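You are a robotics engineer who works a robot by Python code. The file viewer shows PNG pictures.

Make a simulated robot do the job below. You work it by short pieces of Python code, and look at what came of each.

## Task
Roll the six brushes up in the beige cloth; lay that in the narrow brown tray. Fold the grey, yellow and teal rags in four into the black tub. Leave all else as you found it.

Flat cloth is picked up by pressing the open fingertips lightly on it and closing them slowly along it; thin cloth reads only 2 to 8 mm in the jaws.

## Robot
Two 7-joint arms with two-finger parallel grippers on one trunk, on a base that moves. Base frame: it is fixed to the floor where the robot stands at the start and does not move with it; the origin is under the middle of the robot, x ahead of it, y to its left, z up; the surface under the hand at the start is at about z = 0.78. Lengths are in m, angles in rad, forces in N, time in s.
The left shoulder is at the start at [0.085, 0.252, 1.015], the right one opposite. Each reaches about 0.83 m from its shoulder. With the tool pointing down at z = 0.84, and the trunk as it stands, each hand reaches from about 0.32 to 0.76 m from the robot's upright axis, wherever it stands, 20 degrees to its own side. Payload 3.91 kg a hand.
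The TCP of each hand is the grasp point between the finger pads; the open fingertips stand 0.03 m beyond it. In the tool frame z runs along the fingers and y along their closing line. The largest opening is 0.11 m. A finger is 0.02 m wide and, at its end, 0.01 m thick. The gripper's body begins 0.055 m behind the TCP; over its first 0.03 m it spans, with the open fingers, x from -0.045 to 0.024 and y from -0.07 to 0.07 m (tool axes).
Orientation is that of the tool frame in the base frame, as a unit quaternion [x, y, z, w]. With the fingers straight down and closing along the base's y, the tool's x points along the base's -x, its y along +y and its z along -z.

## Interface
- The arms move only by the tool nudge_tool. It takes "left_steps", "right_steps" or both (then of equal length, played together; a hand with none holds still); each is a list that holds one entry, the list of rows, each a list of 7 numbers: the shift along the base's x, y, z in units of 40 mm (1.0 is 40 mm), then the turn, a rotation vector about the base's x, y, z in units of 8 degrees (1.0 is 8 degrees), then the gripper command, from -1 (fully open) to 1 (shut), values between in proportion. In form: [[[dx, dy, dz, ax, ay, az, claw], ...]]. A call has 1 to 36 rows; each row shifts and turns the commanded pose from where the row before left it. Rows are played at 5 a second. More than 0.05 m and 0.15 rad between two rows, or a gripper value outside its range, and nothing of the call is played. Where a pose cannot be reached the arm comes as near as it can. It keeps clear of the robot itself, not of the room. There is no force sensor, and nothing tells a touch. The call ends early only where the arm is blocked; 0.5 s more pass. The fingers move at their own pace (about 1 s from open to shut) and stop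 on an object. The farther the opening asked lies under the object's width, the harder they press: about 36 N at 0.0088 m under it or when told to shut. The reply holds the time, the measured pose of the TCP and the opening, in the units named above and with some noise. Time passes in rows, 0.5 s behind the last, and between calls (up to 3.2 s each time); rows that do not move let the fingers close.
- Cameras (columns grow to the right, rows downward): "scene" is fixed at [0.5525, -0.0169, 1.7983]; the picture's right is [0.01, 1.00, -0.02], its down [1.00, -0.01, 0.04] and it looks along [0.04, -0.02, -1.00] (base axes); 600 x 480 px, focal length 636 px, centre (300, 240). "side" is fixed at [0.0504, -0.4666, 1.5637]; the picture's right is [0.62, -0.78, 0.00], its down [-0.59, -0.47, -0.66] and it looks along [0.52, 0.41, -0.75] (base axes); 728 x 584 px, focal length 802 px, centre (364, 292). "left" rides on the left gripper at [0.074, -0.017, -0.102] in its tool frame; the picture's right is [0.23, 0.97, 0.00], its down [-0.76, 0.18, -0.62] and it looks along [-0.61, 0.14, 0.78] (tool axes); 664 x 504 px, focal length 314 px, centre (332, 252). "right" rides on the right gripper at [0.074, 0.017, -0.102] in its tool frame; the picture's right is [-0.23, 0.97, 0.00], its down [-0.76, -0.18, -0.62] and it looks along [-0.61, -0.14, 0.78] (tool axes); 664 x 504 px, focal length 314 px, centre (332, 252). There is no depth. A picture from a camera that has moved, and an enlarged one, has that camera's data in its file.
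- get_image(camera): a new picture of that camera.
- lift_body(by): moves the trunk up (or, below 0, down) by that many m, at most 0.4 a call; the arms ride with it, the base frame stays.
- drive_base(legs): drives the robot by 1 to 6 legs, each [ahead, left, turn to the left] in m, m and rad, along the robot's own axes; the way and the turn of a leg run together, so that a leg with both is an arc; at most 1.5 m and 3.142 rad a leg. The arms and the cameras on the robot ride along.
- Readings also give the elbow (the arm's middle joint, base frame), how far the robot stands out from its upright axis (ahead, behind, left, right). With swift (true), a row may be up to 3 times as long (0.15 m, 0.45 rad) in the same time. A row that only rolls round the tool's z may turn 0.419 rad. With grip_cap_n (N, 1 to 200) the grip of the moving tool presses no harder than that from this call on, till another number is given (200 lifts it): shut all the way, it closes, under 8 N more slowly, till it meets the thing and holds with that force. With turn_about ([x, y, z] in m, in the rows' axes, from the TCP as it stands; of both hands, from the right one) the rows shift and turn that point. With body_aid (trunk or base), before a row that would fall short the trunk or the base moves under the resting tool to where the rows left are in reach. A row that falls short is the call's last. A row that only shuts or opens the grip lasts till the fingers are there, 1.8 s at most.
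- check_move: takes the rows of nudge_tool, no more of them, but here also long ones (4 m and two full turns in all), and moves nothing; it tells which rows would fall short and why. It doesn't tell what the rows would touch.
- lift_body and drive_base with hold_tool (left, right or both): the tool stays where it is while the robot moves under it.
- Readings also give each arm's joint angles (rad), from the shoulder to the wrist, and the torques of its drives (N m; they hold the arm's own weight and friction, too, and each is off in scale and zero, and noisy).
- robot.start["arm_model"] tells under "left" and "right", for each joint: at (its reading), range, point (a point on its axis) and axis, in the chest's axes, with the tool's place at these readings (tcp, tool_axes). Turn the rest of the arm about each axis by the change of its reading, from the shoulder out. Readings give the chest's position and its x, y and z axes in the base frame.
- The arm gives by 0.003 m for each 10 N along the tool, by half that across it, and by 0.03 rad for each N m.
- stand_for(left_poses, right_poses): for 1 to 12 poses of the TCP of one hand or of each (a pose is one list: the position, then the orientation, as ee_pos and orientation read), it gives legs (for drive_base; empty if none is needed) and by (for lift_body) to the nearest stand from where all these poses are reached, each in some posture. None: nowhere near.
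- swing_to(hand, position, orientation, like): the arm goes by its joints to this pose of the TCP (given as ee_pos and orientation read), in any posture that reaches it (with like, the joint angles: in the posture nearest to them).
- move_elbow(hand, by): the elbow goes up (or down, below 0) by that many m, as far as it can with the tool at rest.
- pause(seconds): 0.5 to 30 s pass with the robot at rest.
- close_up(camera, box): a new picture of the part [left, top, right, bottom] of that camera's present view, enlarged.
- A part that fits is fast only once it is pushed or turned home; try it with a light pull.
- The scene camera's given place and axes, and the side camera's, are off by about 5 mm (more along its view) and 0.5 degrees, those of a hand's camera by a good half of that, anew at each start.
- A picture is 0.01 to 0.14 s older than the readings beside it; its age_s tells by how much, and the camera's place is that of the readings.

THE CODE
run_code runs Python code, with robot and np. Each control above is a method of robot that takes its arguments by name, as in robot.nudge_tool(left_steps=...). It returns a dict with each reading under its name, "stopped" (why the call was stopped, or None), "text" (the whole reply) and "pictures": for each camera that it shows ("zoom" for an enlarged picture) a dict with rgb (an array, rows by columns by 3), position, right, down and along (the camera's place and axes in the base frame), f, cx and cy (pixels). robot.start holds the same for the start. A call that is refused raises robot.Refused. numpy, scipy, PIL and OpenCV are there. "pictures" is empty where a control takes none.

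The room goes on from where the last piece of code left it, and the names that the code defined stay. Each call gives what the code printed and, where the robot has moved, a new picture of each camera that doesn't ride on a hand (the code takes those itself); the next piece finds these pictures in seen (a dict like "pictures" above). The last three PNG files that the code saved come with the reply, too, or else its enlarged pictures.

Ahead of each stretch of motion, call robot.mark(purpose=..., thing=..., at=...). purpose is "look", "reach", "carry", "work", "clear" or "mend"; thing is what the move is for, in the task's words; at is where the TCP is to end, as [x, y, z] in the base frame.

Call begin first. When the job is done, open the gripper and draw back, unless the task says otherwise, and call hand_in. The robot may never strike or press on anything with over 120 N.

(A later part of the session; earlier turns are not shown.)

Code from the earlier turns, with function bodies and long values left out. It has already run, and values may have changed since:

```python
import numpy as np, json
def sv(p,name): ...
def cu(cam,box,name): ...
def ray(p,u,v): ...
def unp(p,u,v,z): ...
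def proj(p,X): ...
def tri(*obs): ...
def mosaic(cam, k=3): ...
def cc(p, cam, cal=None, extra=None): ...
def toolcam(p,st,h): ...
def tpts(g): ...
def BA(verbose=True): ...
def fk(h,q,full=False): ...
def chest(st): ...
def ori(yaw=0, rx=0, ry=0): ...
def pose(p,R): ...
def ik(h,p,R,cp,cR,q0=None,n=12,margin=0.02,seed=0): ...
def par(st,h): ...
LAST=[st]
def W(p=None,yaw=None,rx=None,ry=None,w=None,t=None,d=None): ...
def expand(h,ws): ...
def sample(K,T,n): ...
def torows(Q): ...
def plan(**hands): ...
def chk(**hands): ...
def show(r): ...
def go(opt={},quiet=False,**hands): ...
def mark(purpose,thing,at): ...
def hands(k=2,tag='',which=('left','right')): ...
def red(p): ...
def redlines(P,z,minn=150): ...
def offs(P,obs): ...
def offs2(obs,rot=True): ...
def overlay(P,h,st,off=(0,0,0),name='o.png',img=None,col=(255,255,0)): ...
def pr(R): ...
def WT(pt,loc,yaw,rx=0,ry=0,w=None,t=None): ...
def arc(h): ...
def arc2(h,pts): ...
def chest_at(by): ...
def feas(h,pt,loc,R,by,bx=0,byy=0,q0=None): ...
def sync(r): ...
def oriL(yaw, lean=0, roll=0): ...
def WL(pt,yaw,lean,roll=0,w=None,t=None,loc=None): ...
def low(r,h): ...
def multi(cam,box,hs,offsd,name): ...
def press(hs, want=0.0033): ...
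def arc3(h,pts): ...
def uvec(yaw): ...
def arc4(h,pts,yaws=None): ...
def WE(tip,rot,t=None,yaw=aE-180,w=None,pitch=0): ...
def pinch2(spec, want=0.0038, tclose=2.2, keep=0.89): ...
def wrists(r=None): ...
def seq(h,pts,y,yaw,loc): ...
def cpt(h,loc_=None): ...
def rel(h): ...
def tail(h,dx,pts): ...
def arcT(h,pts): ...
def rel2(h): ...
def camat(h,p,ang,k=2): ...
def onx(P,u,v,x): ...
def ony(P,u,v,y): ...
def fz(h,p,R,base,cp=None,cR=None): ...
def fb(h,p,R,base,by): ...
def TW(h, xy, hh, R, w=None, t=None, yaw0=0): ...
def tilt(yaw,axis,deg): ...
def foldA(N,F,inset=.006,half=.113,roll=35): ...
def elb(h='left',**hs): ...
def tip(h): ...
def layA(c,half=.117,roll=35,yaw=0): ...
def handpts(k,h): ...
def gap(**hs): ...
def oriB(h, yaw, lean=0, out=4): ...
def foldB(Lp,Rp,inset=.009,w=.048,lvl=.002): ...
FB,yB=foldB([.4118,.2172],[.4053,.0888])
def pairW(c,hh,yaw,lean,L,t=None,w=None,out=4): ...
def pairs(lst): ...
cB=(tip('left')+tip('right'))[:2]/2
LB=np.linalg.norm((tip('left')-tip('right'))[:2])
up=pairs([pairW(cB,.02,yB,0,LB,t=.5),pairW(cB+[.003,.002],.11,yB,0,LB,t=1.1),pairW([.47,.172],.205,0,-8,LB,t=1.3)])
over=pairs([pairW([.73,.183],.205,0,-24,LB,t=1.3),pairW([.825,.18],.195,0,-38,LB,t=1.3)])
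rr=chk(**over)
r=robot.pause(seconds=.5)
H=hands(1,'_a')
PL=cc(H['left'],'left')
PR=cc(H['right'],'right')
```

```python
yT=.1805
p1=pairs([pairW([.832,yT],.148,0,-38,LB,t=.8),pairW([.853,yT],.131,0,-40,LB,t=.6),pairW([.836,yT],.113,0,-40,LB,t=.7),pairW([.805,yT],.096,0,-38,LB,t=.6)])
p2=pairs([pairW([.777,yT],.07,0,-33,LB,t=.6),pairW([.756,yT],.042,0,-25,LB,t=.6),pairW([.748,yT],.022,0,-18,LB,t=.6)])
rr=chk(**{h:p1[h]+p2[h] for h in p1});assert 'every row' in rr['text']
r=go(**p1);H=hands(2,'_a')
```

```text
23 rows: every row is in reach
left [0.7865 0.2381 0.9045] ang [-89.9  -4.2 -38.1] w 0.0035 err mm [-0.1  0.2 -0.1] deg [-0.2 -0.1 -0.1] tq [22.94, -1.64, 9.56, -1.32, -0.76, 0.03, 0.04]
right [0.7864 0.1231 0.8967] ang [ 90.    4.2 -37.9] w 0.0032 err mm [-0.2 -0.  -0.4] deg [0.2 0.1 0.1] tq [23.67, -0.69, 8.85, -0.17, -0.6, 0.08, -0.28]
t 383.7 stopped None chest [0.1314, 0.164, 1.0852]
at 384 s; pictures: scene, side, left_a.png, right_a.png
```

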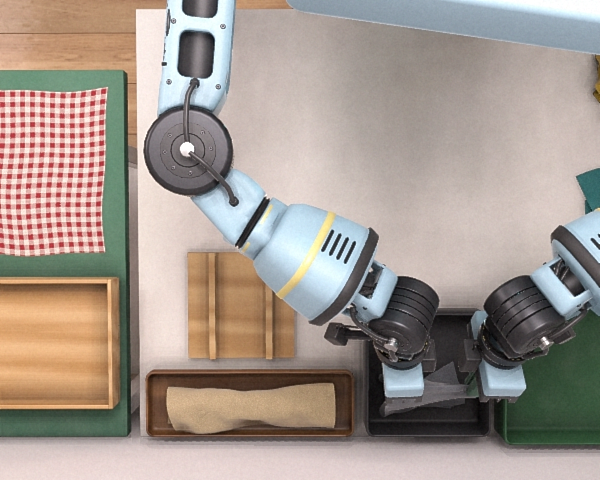

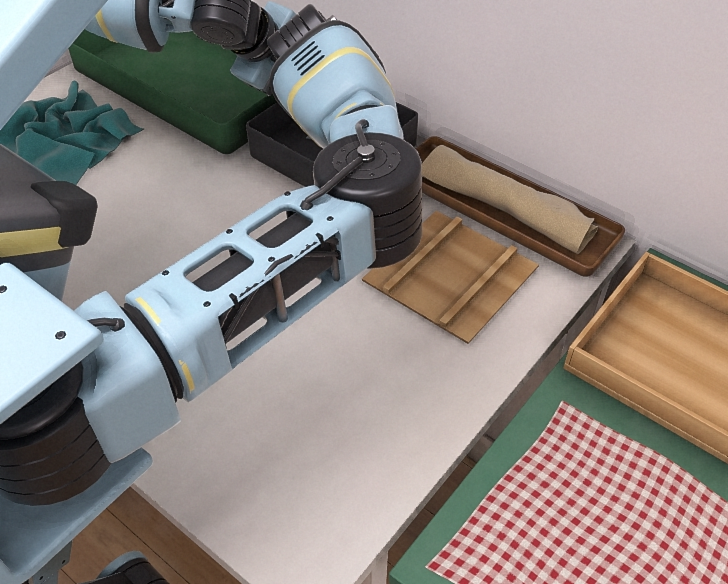

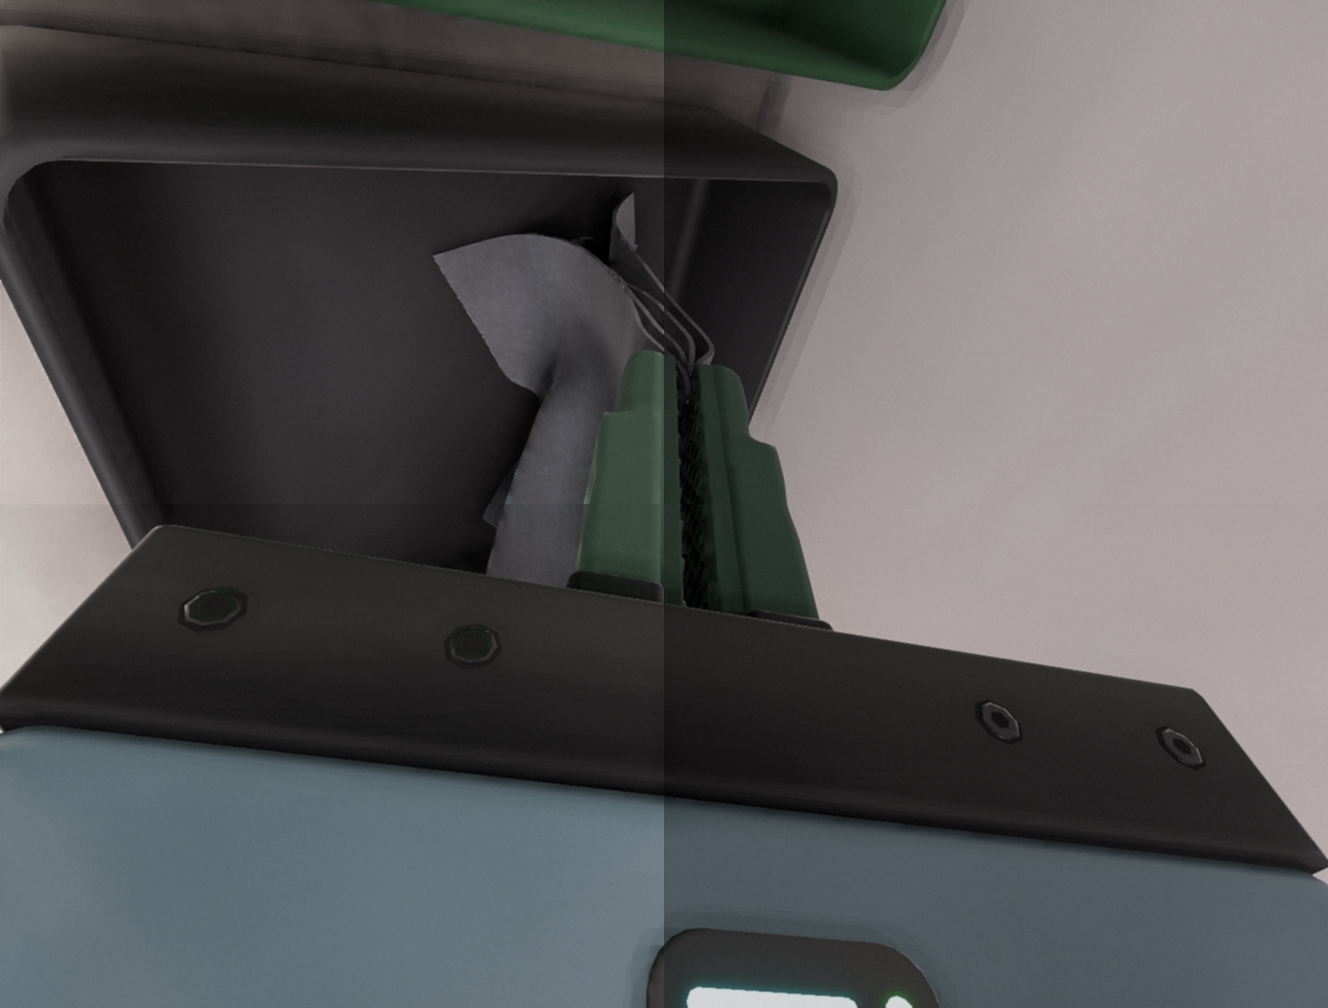

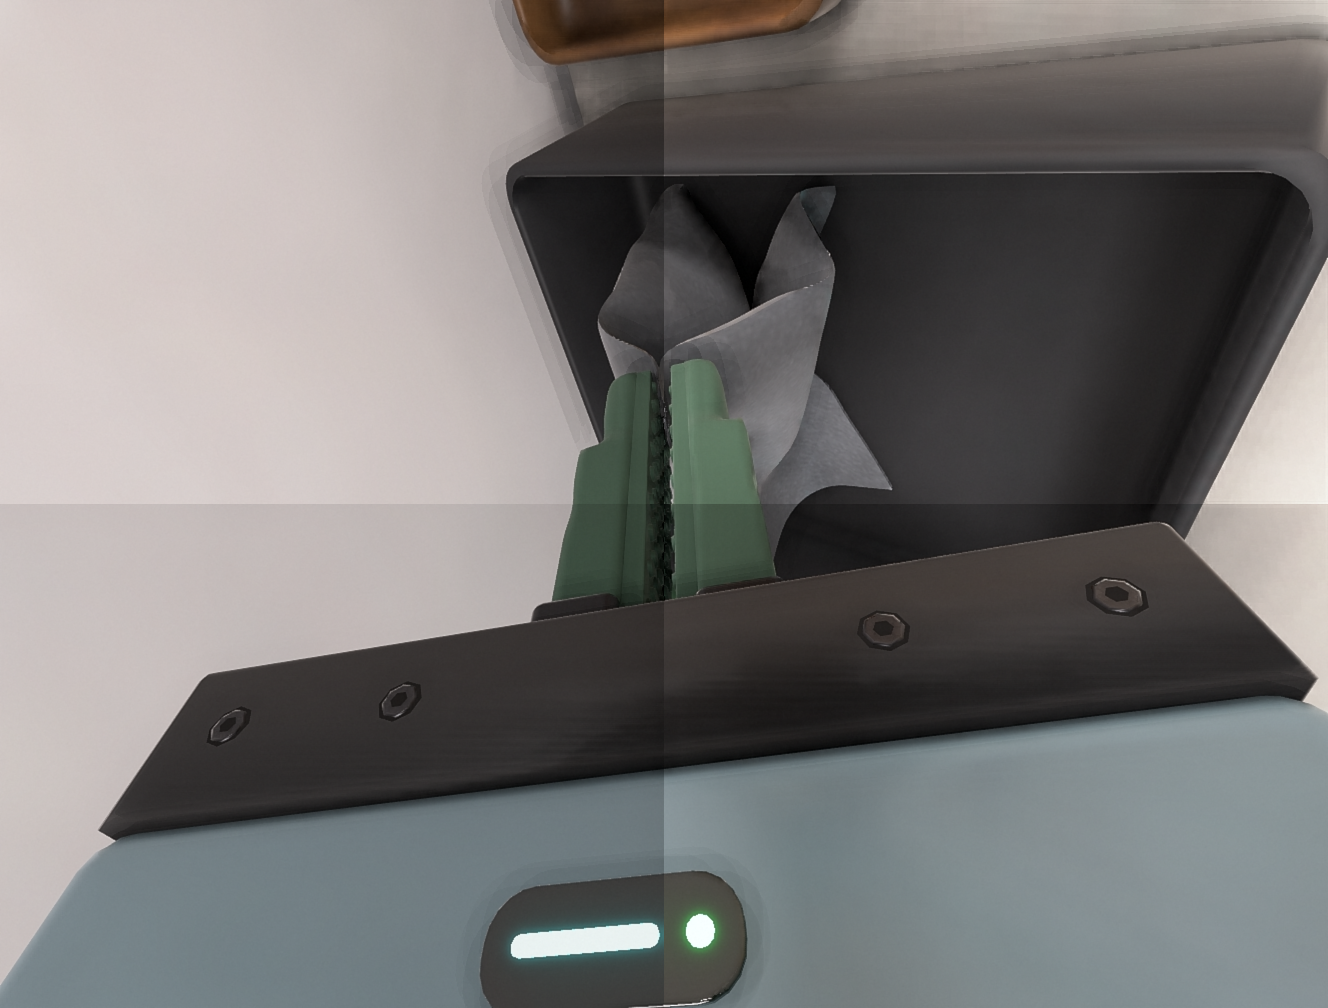

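```python
PL=cc(H['left'],'left');PR=cc(H['right'],'right')
print('near L',tri((PL,433,256),(PR,892,489)),'near R',tri((PR,835,186),(PL,483,517)),'edge mid',tri((PL,541,398),(PR,817,374)))
print('far L',unp(PL,633,193,.79).round(4),'far R',unp(PR,680,185,.782).round(4))
print(tip('left'),tip('right'))
Ps=cc(cu('scene',[350,300,510,450],'a.png'),'scene')
```

```text
near L (array([0.7865, 0.2243, 0.7838]), [0.001, 0.001]) near R (array([0.8045, 0.1079, 0.7877]), [0.0019, 0.0019]) edge mid (array([0.8175, 0.1721, 0.7926]), [0.0068, 0.0068])
far L [0.8533 0.2448 0.79  ] far R [0.8628 0.109  0.782 ]
[0.805  0.2358 0.881 ] [0.805  0.1252 0.8735]
at 384 s; pictures: a.png
```

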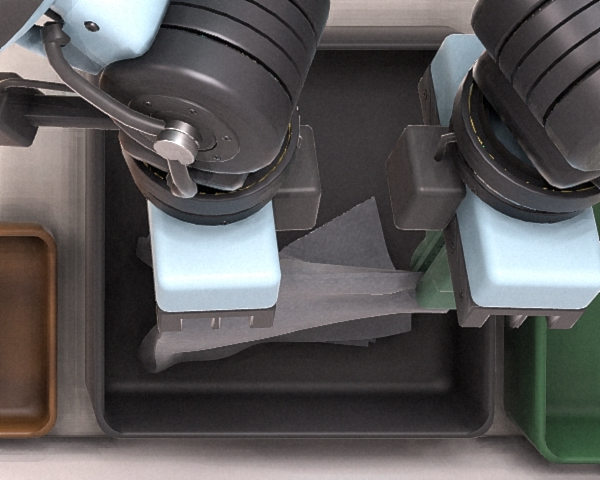

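```python
for l0 in(6,0,-5):
    p0=pairs([pairW([.785,yT],.126,0,-22,LB,t=.9),pairW([.75,yT],.143,0,l0,LB,t=1.4)])
    p1=pairs([pairW([.775,yT],.127,0,l0-4,LB,t=.5),pairW([.80,yT],.108,0,-12,LB,t=.5)])
    p2=pairs([pairW([.82,yT],.08,0,-17,LB,t=.5),pairW([.833,yT],.05,0,-19,LB,t=.5),pairW([.838,yT],.025,0,-19,LB,t=.5)])
    rr=chk(**{h:p0[h]+p1[h]+p2[h] for h in p1})
```

```text
24 rows: left hand would fall short: row 13 (row 13: the arm is stretched; short by 0.014 m and 0.017 rad; another posture of the arm reaches the last pose; with body_aid the robot looks for a place from which the rows are in reach)
right hand would fall short: row 10, 13 (row 10: the arm is stretched; short by 0.003 m and 0.07 rad; the last pose is in reach with the trunk moved by -0.05 m; with body_aid the robot looks for a place from which the rows are in reach)
24 rows: right hand would fall short: row 22, 23 (row 22: the arm is stretched; short by 0.013 m and 0.0 rad; the last pose is in reach with the trunk moved by -0.05 m; with body_aid the robot looks for a place from which the rows are in reach)
24 rows: right hand would fall short: row 22, 23 (row 22: the arm is stretched; short by 0.013 m and 0.0 rad; the last pose is in reach with the trunk moved by -0.05 m; with body_aid the robot looks for a place from which the rows are in reach)
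at 384 s; pictures: scene, side
```

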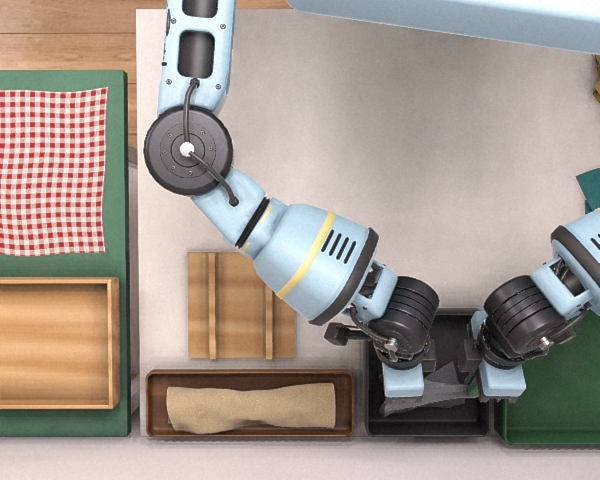

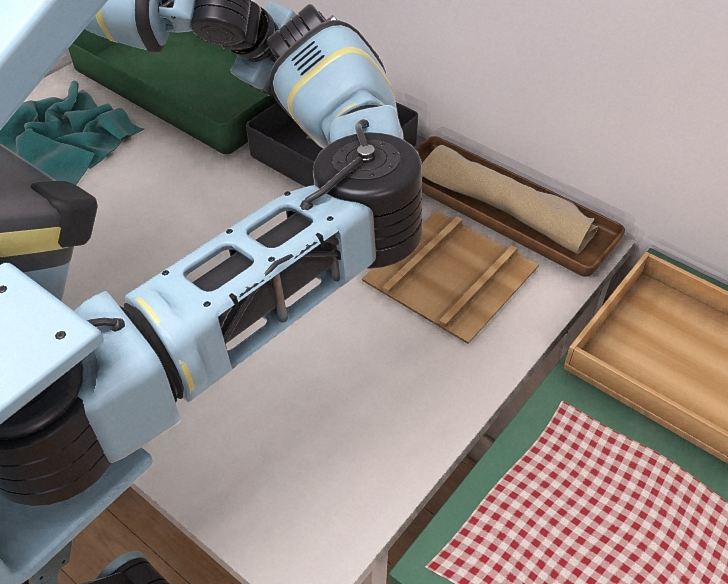

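```python
p0=pairs([pairW([.785,yT],.126,0,-22,LB,t=.9),pairW([.745,yT],.143,0,2,LB,t=1.3)])
p1=pairs([pairW([.772,yT],.127,0,-3,LB,t=.5),pairW([.798,yT],.108,0,-12,LB,t=.5)])
p2=pairs([pairW([.819,yT],.08,0,-19,LB,t=.5),pairW([.832,yT],.05,0,-23,LB,t=.5),pairW([.837,yT],.026,0,-24,LB,t=.5)])
rr=chk(**{h:p0[h]+p1[h]+p2[h] for h in p1});assert 'every row' in rr['text']
mark('mend','grey rag',p0['left'][-1]['p']);r=go(**p0);r=robot.pause(seconds=.5);H=hands(1,'_a')
```

```text
24 rows: every row is in reach
left [0.7461 0.2372 0.9583] ang [-90.3  -4.2   1.8] w 0.0035 err mm [ 0.1 -0.7  0.4] deg [-0.2 -0.2 -0.3] tq [24.65, -0.48, 5.97, -0.38, -0.4, -0.13, 0.03]
right [0.7458 0.1229 0.9514] ang [90.   4.1  1.9] w 0.0032 err mm [-0.2 -0.2  1. ] deg [ 0.1 -0.1 -0. ] tq [24.45, 0.99, 4.18, 1.64, -0.34, -0.16, -0.2]
t 386.5 stopped None chest [0.1314, 0.1638, 1.0852]
at 387 s; pictures: scene, side, left_a.png, right_a.png
```

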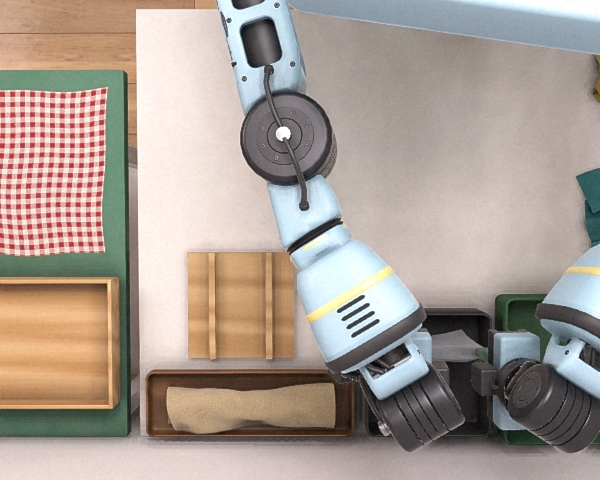

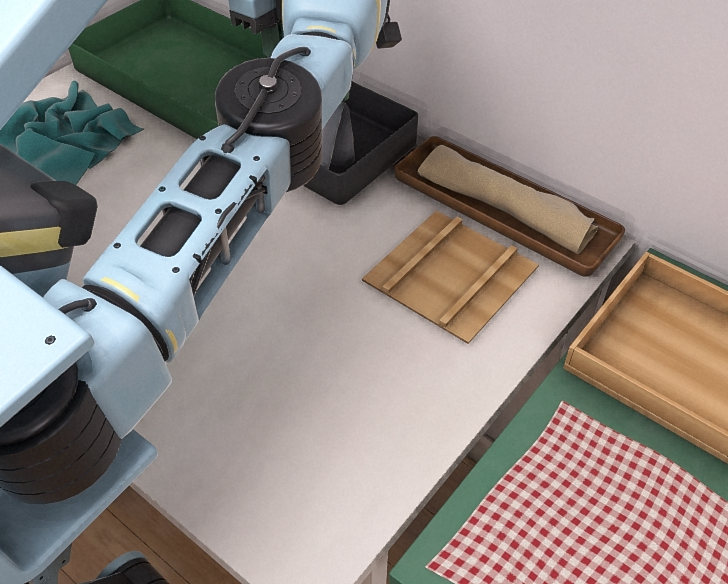

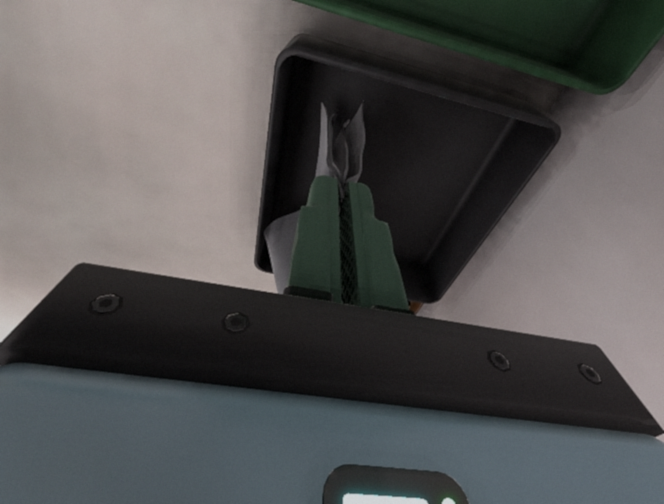

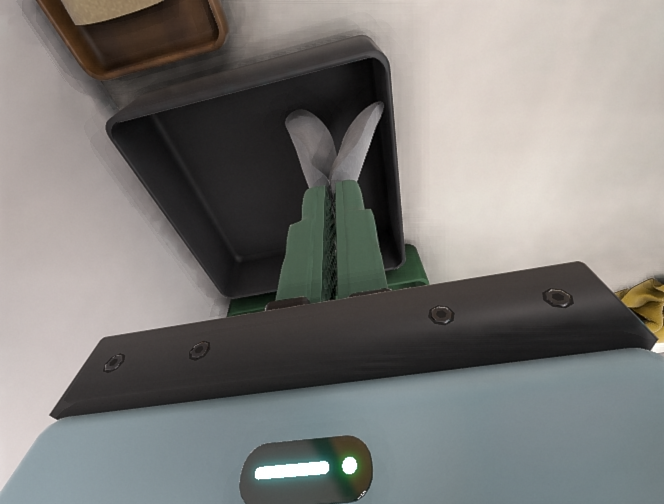

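```python
H=hands(1,'_a');PL=cc(H['left'],'left');PR=cc(H['right'],'right')
print('near R',tri((PR,383,101),(PL,264,232)))
for z in(.795,.805,.815):print(z,'far R',unp(PR,288,113,z).round(4),unp(PR,300,109,z).round(4),'far L',unp(PL,363,103,z+.008).round(4),'near L',unp(PL,322,102,z+.008).round(4))
Pz=cc(cu('right',[250,70,410,200],'a.png'),'right');Pd=cc(cu('side',[290,90,410,210],'b.png'),'side');Pz2=cc(cu('left',[250,80,410,240],'c.png'),'left')
```

```text
near R (array([0.702 , 0.1176, 0.8267]), [0.002, 0.002])
0.795 far R [0.773 0.119 0.795] [0.7631 0.1184 0.795 ] far L [0.7588 0.241  0.803 ] near L [0.7289 0.2343 0.803 ]
0.805 far R [0.7714 0.116  0.805 ] [0.762  0.1154 0.805 ] far L [0.7577 0.2439 0.813 ] near L [0.729  0.2375 0.813 ]
0.815 far R [0.7699 0.113  0.815 ] [0.7608 0.1125 0.815 ] far L [0.7565 0.2467 0.823 ] near L [0.729  0.2406 0.823 ]
at 387 s; pictures: a.png, b.png, c.png
```

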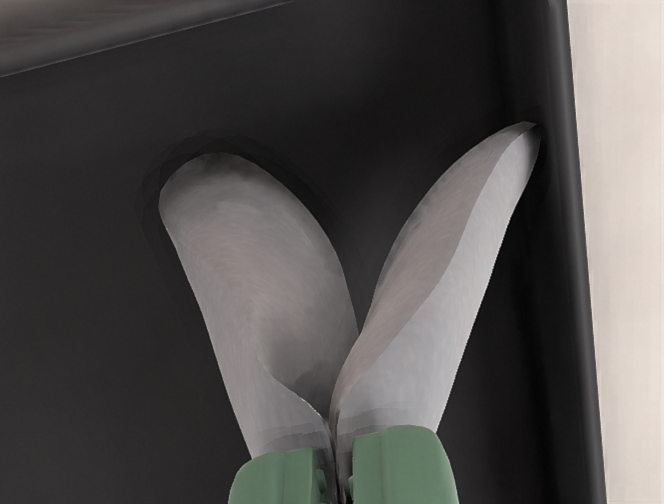

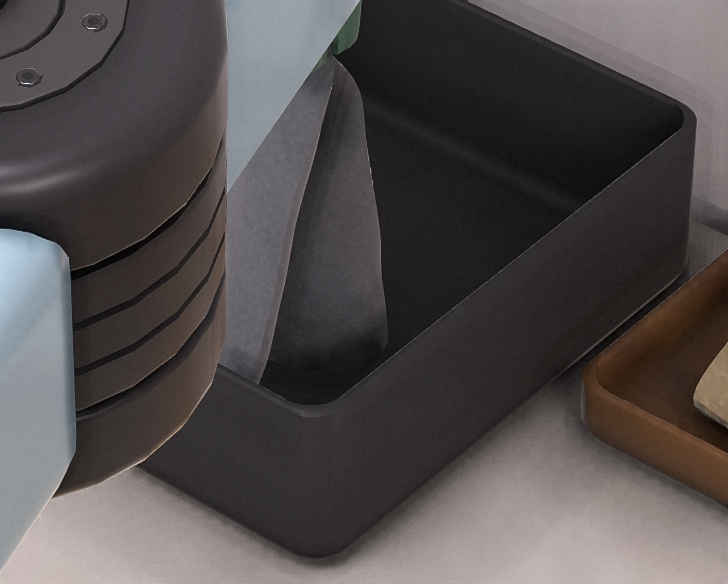

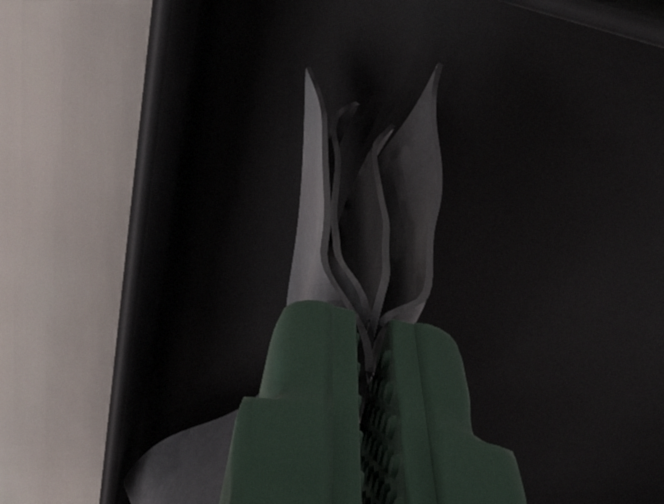

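```python
p1=pairs([pairW([.743,yT],.128,0,2,LB,t=.5),pairW([.772,yT],.119,0,-3,LB,t=.5),pairW([.805,yT],.103,0,-14,LB,t=.6)])
rr=chk(**p1);assert 'every row' in rr['text']
mark('carry','grey rag',p2['left'][-1]['p']);r=go(**p1);H=hands(2,'_a')
```

```text
8 rows: every row is in reach
left [0.7971 0.2375 0.9174] ang [-89.9  -3.7 -14. ] w 0.0035 err mm [-0.7 -0.4  0.4] deg [0.2 0.  0.1] tq [25.42, -0.69, 6.92, -1.19, -0.31, 0.09, -0.05]
right [0.7974 0.1236 0.9102] ang [ 90.3   3.6 -13.8] w 0.0032 err mm [-0.4  0.5  0.7] deg [-0.4  0.2  0.2] tq [24.78, -0.7, 4.08, 1.19, -0.28, 0.11, -0.27]
t 389.6 stopped None chest [0.1315, 0.1642, 1.086]
at 390 s; pictures: scene, side, left_a.png, right_a.png
```

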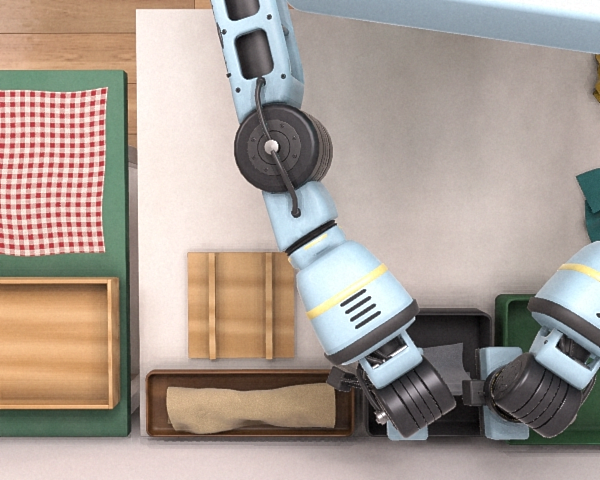

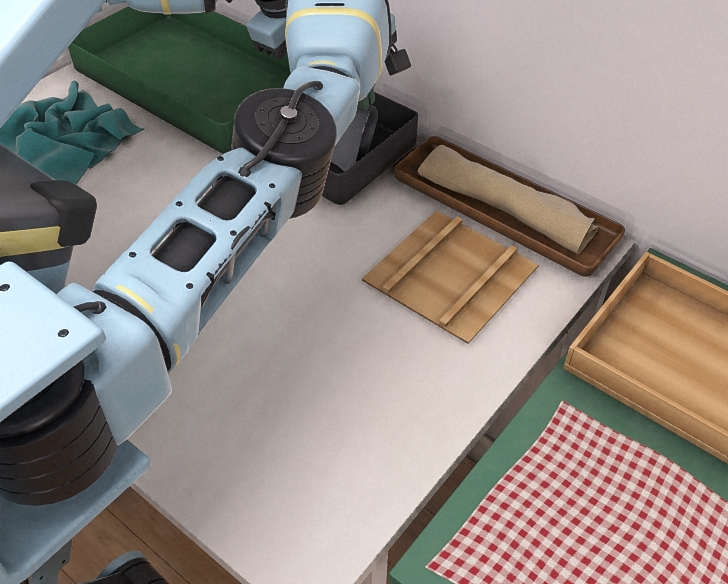

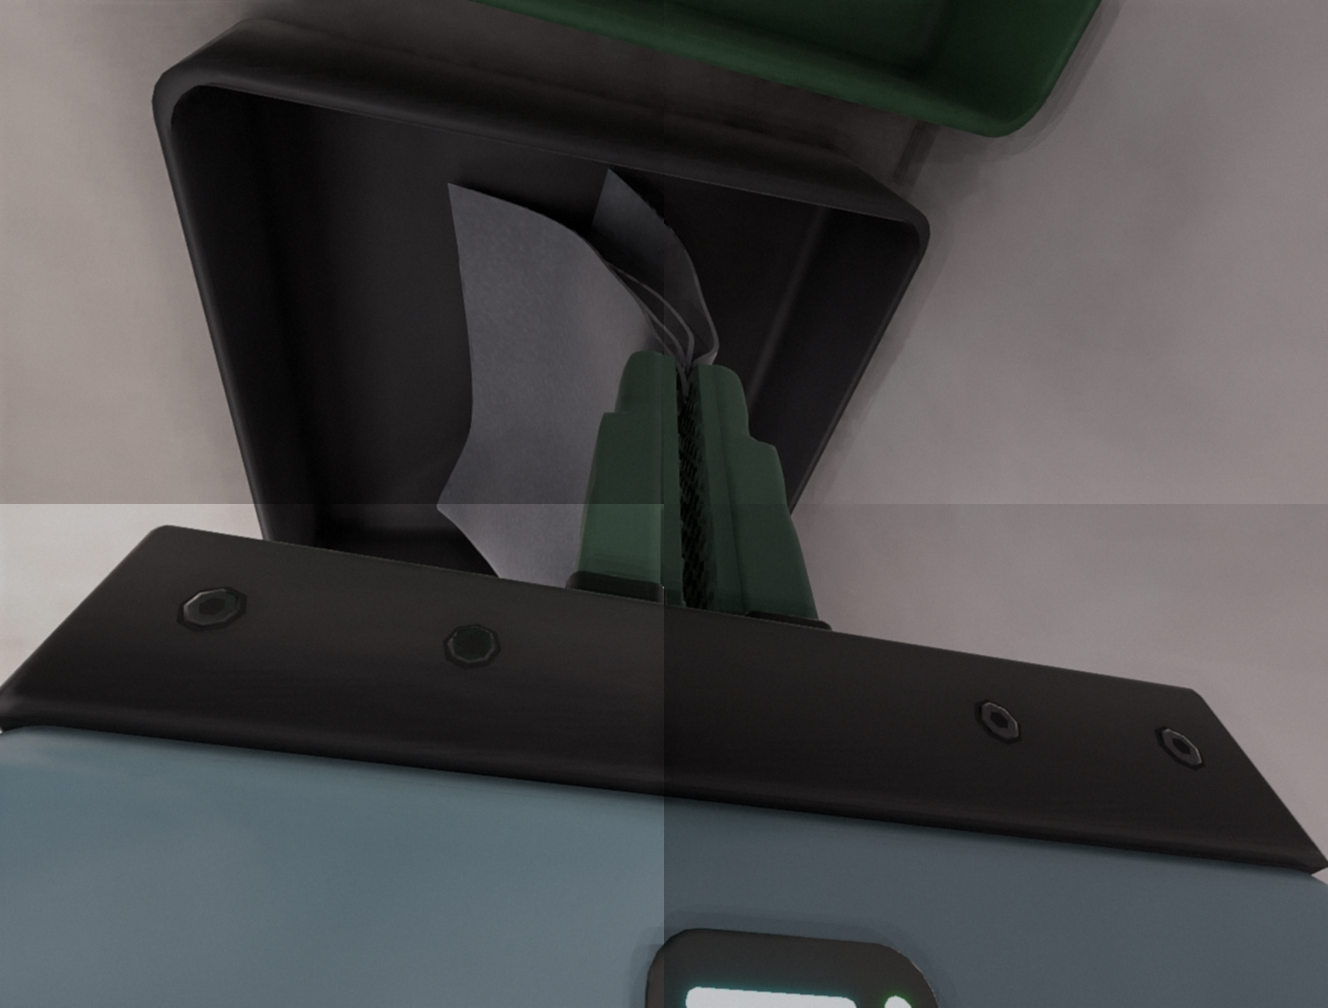

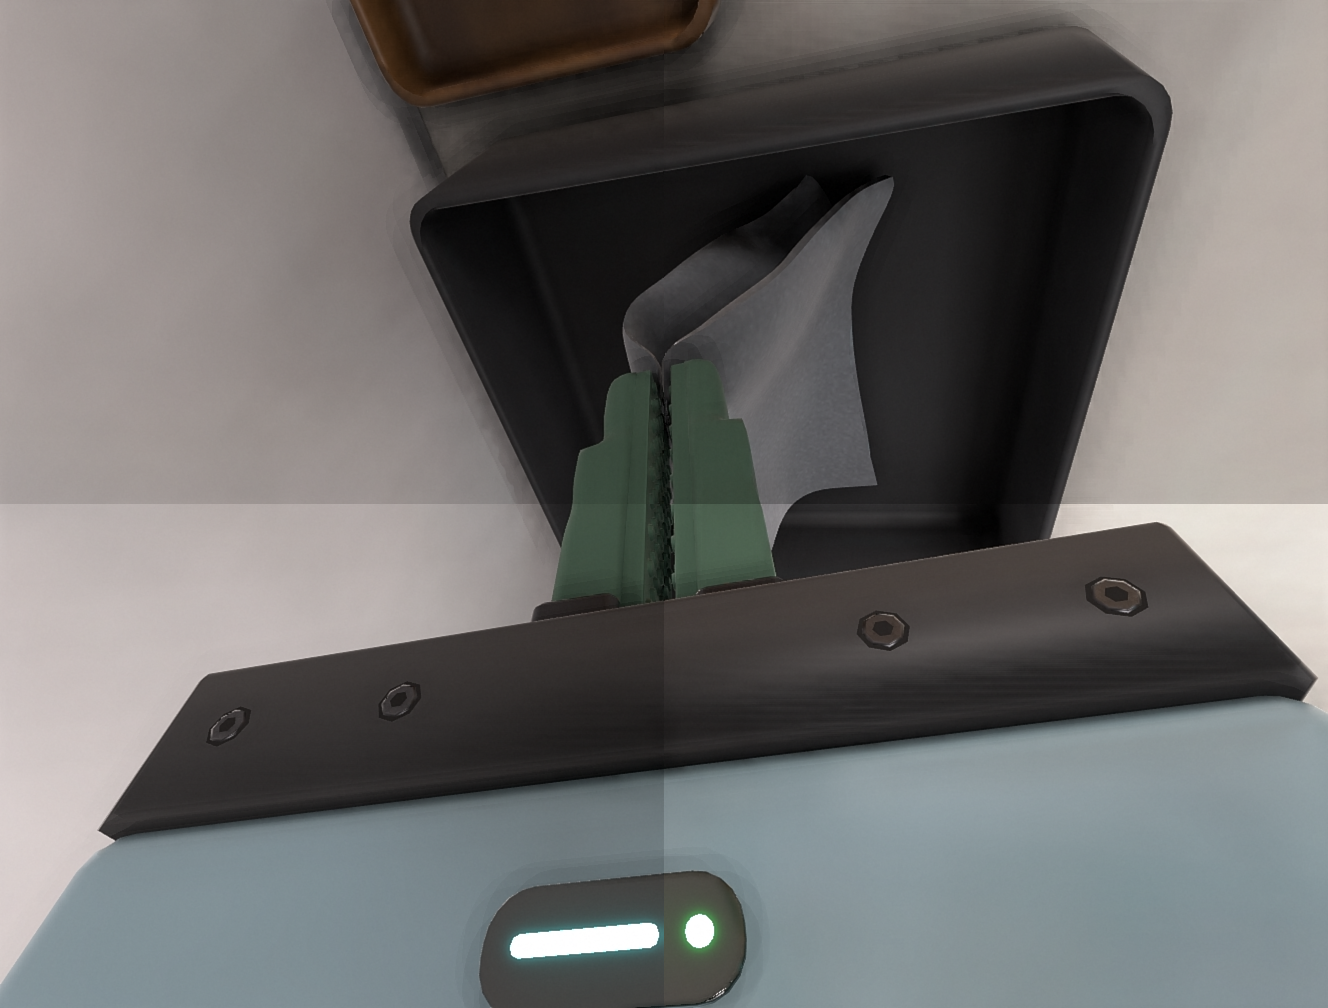

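```python
PL=cc(H['left'],'left');PR=cc(H['right'],'right')
print('near L',tri((PL,448,183),(PR,877,485)),'near R',tri((PR,892,177),(PL,437,507)),'far L',unp(PL,610,169,.79).round(4),'far R',unp(PR,808,177,.782).round(4))
p2=pairs([pairW([.83,yT],.084,0,-23,LB,t=.6),pairW([.843,yT],.054,0,-26,LB,t=.6),pairW([.846,yT],.028,0,-27,LB,t=.6)])
rr=chk(**p2);assert 'every row' in rr['text']
r=go(**p2);H=hands(2,'_a')
```

```text
near L (array([0.7542, 0.2388, 0.7867]), [0.0012, 0.0012]) near R (array([0.7504, 0.109 , 0.798 ]), [0.0014, 0.0014]) far L [0.8016 0.2521 0.79  ] far R [0.7765 0.1101 0.782 ]
9 rows: every row is in reach
left [0.8322 0.2384 0.8407] ang [-90.1  -4.2 -27. ] w 0.0035 err mm [-0.2  0.5  1. ] deg [-0.1  0.  -0.2] tq [25.1, -1.75, 7.04, -0.75, -0.5, 0.28, 0.03]
right [0.8326 0.1234 0.8329] ang [ 90.1   4.2 -26.7] w 0.0032 err mm [0.2 0.3 0.7] deg [0.1 0.3 0.2] tq [24.47, -1.49, 4.31, 1.97, -0.44, 0.38, -0.32]
t 391.8 stopped None chest [0.1315, 0.1641, 1.086]
at 392 s; pictures: scene, side, left_a.png, right_a.png
```

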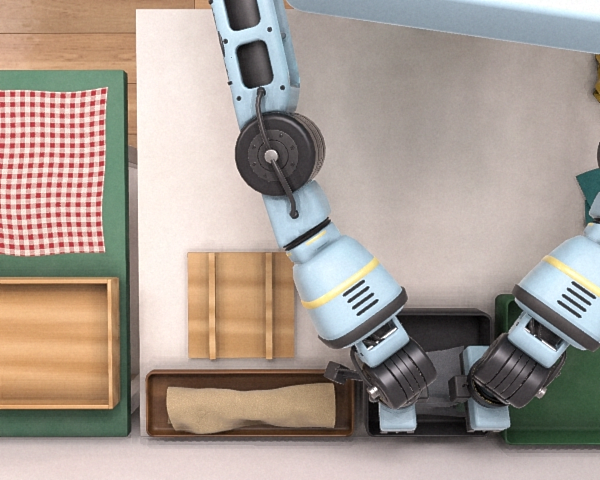

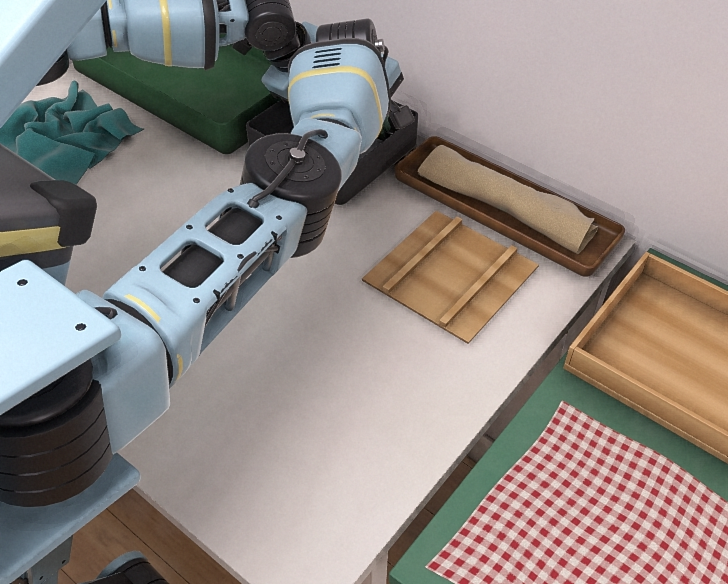

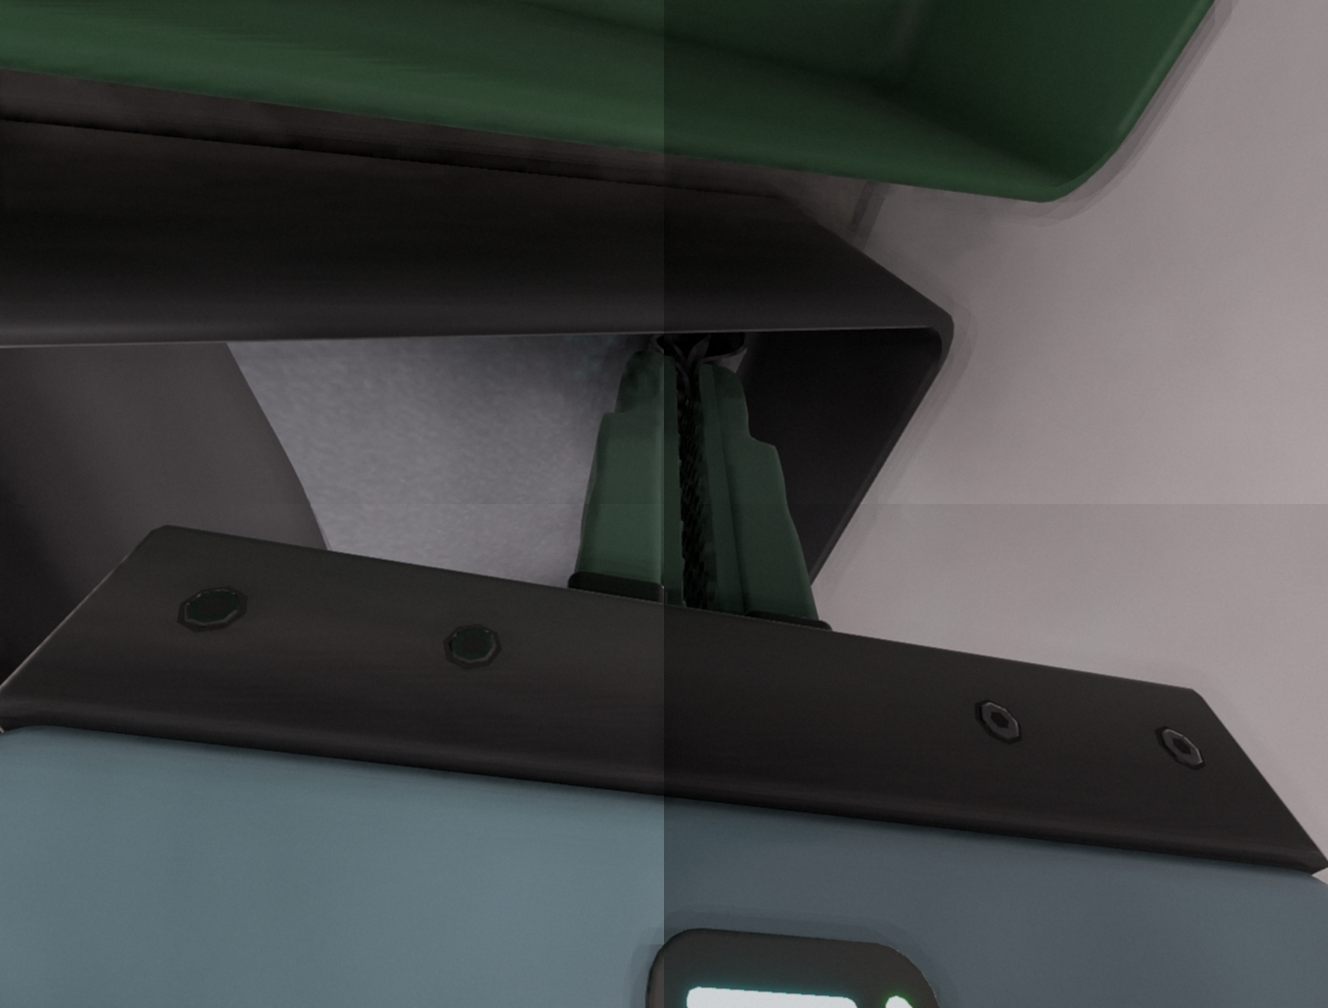

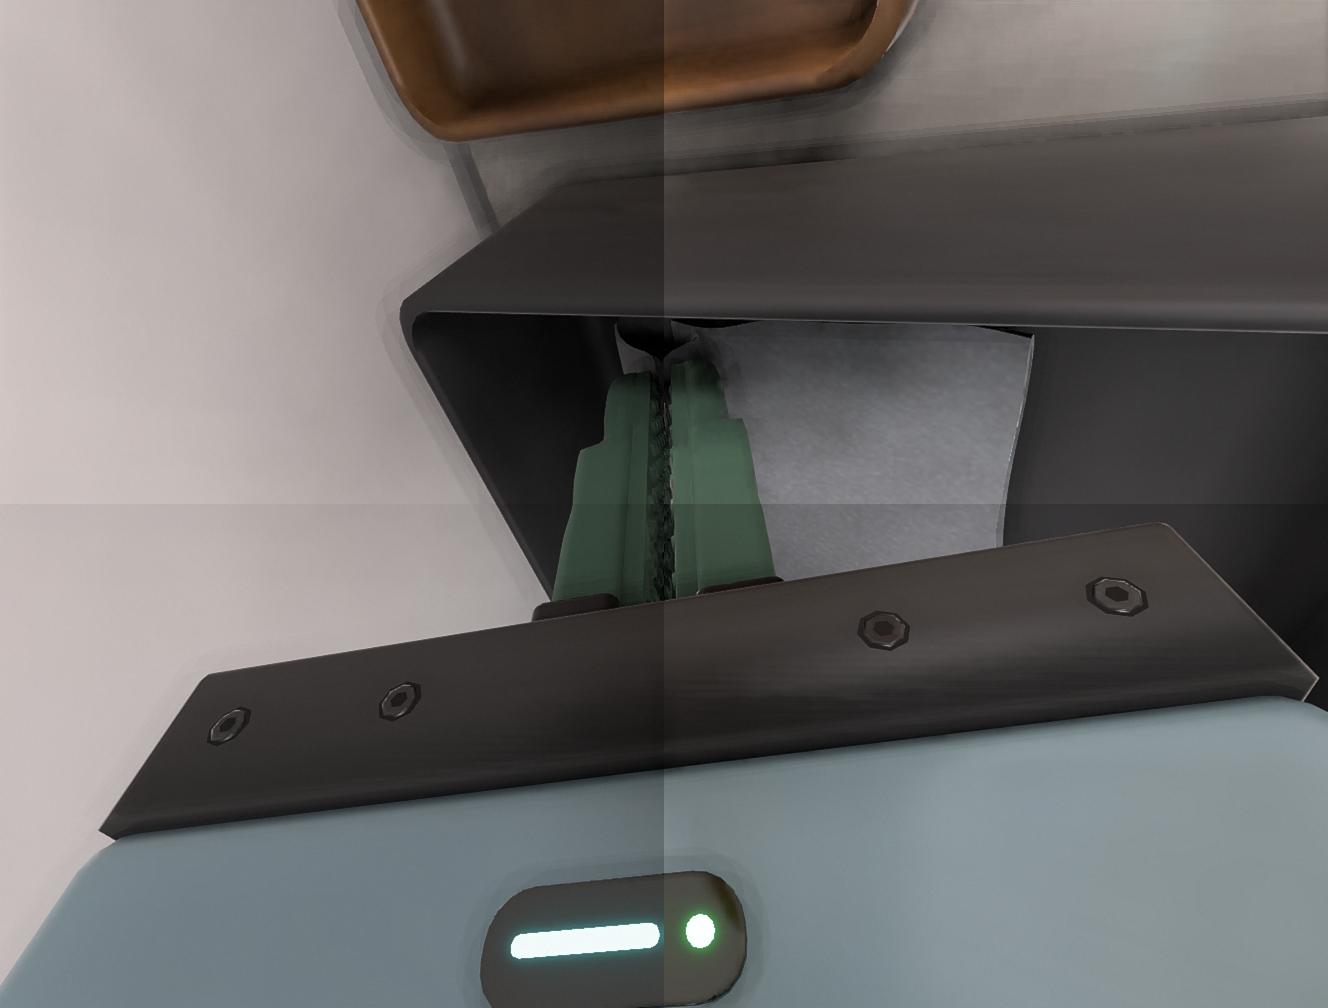

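```python
p3=pairs([pairW([.851,yT],.029,0,-28,LB,t=.8,w=.018),pairW([.853,yT],.06,0,-29,LB,t=.8,w=.02),pairW([.825,yT],.115,0,-28,LB+.02,t=.8,w=.03)])
rr=chk(**p3);assert 'every row' in rr['text']
mark('clear','grey rag',p3['left'][-1]['p']);r=go(**p3);H=hands(2,'_a');Ps=cc(cu('scene',[350,300,510,450],'a.png'),'scene')
```

```text
12 rows: every row is in reach
left [0.8103 0.2483 0.9271] ang [-90.3  -3.8 -28.1] w 0.03 err mm [-0.7  0.4  0.7] deg [ 0.3 -0.1 -0.2] tq [24.4, -1.76, 8.71, -1.03, -0.37, 0.42, 0.02]
right [0.8102 0.1132 0.9199] ang [ 90.    3.8 -28.2] w 0.03 err mm [-0.8  0.1  1. ] deg [-0.1 -0.2 -0.1] tq [24.27, -1.08, 7.15, 2.44, -0.39, 0.47, -0.28]
t 394.9 stopped None chest [0.1315, 0.1641, 1.0863]
at 395 s; pictures: scene, side, left_a.png, right_a.png, a.png
```

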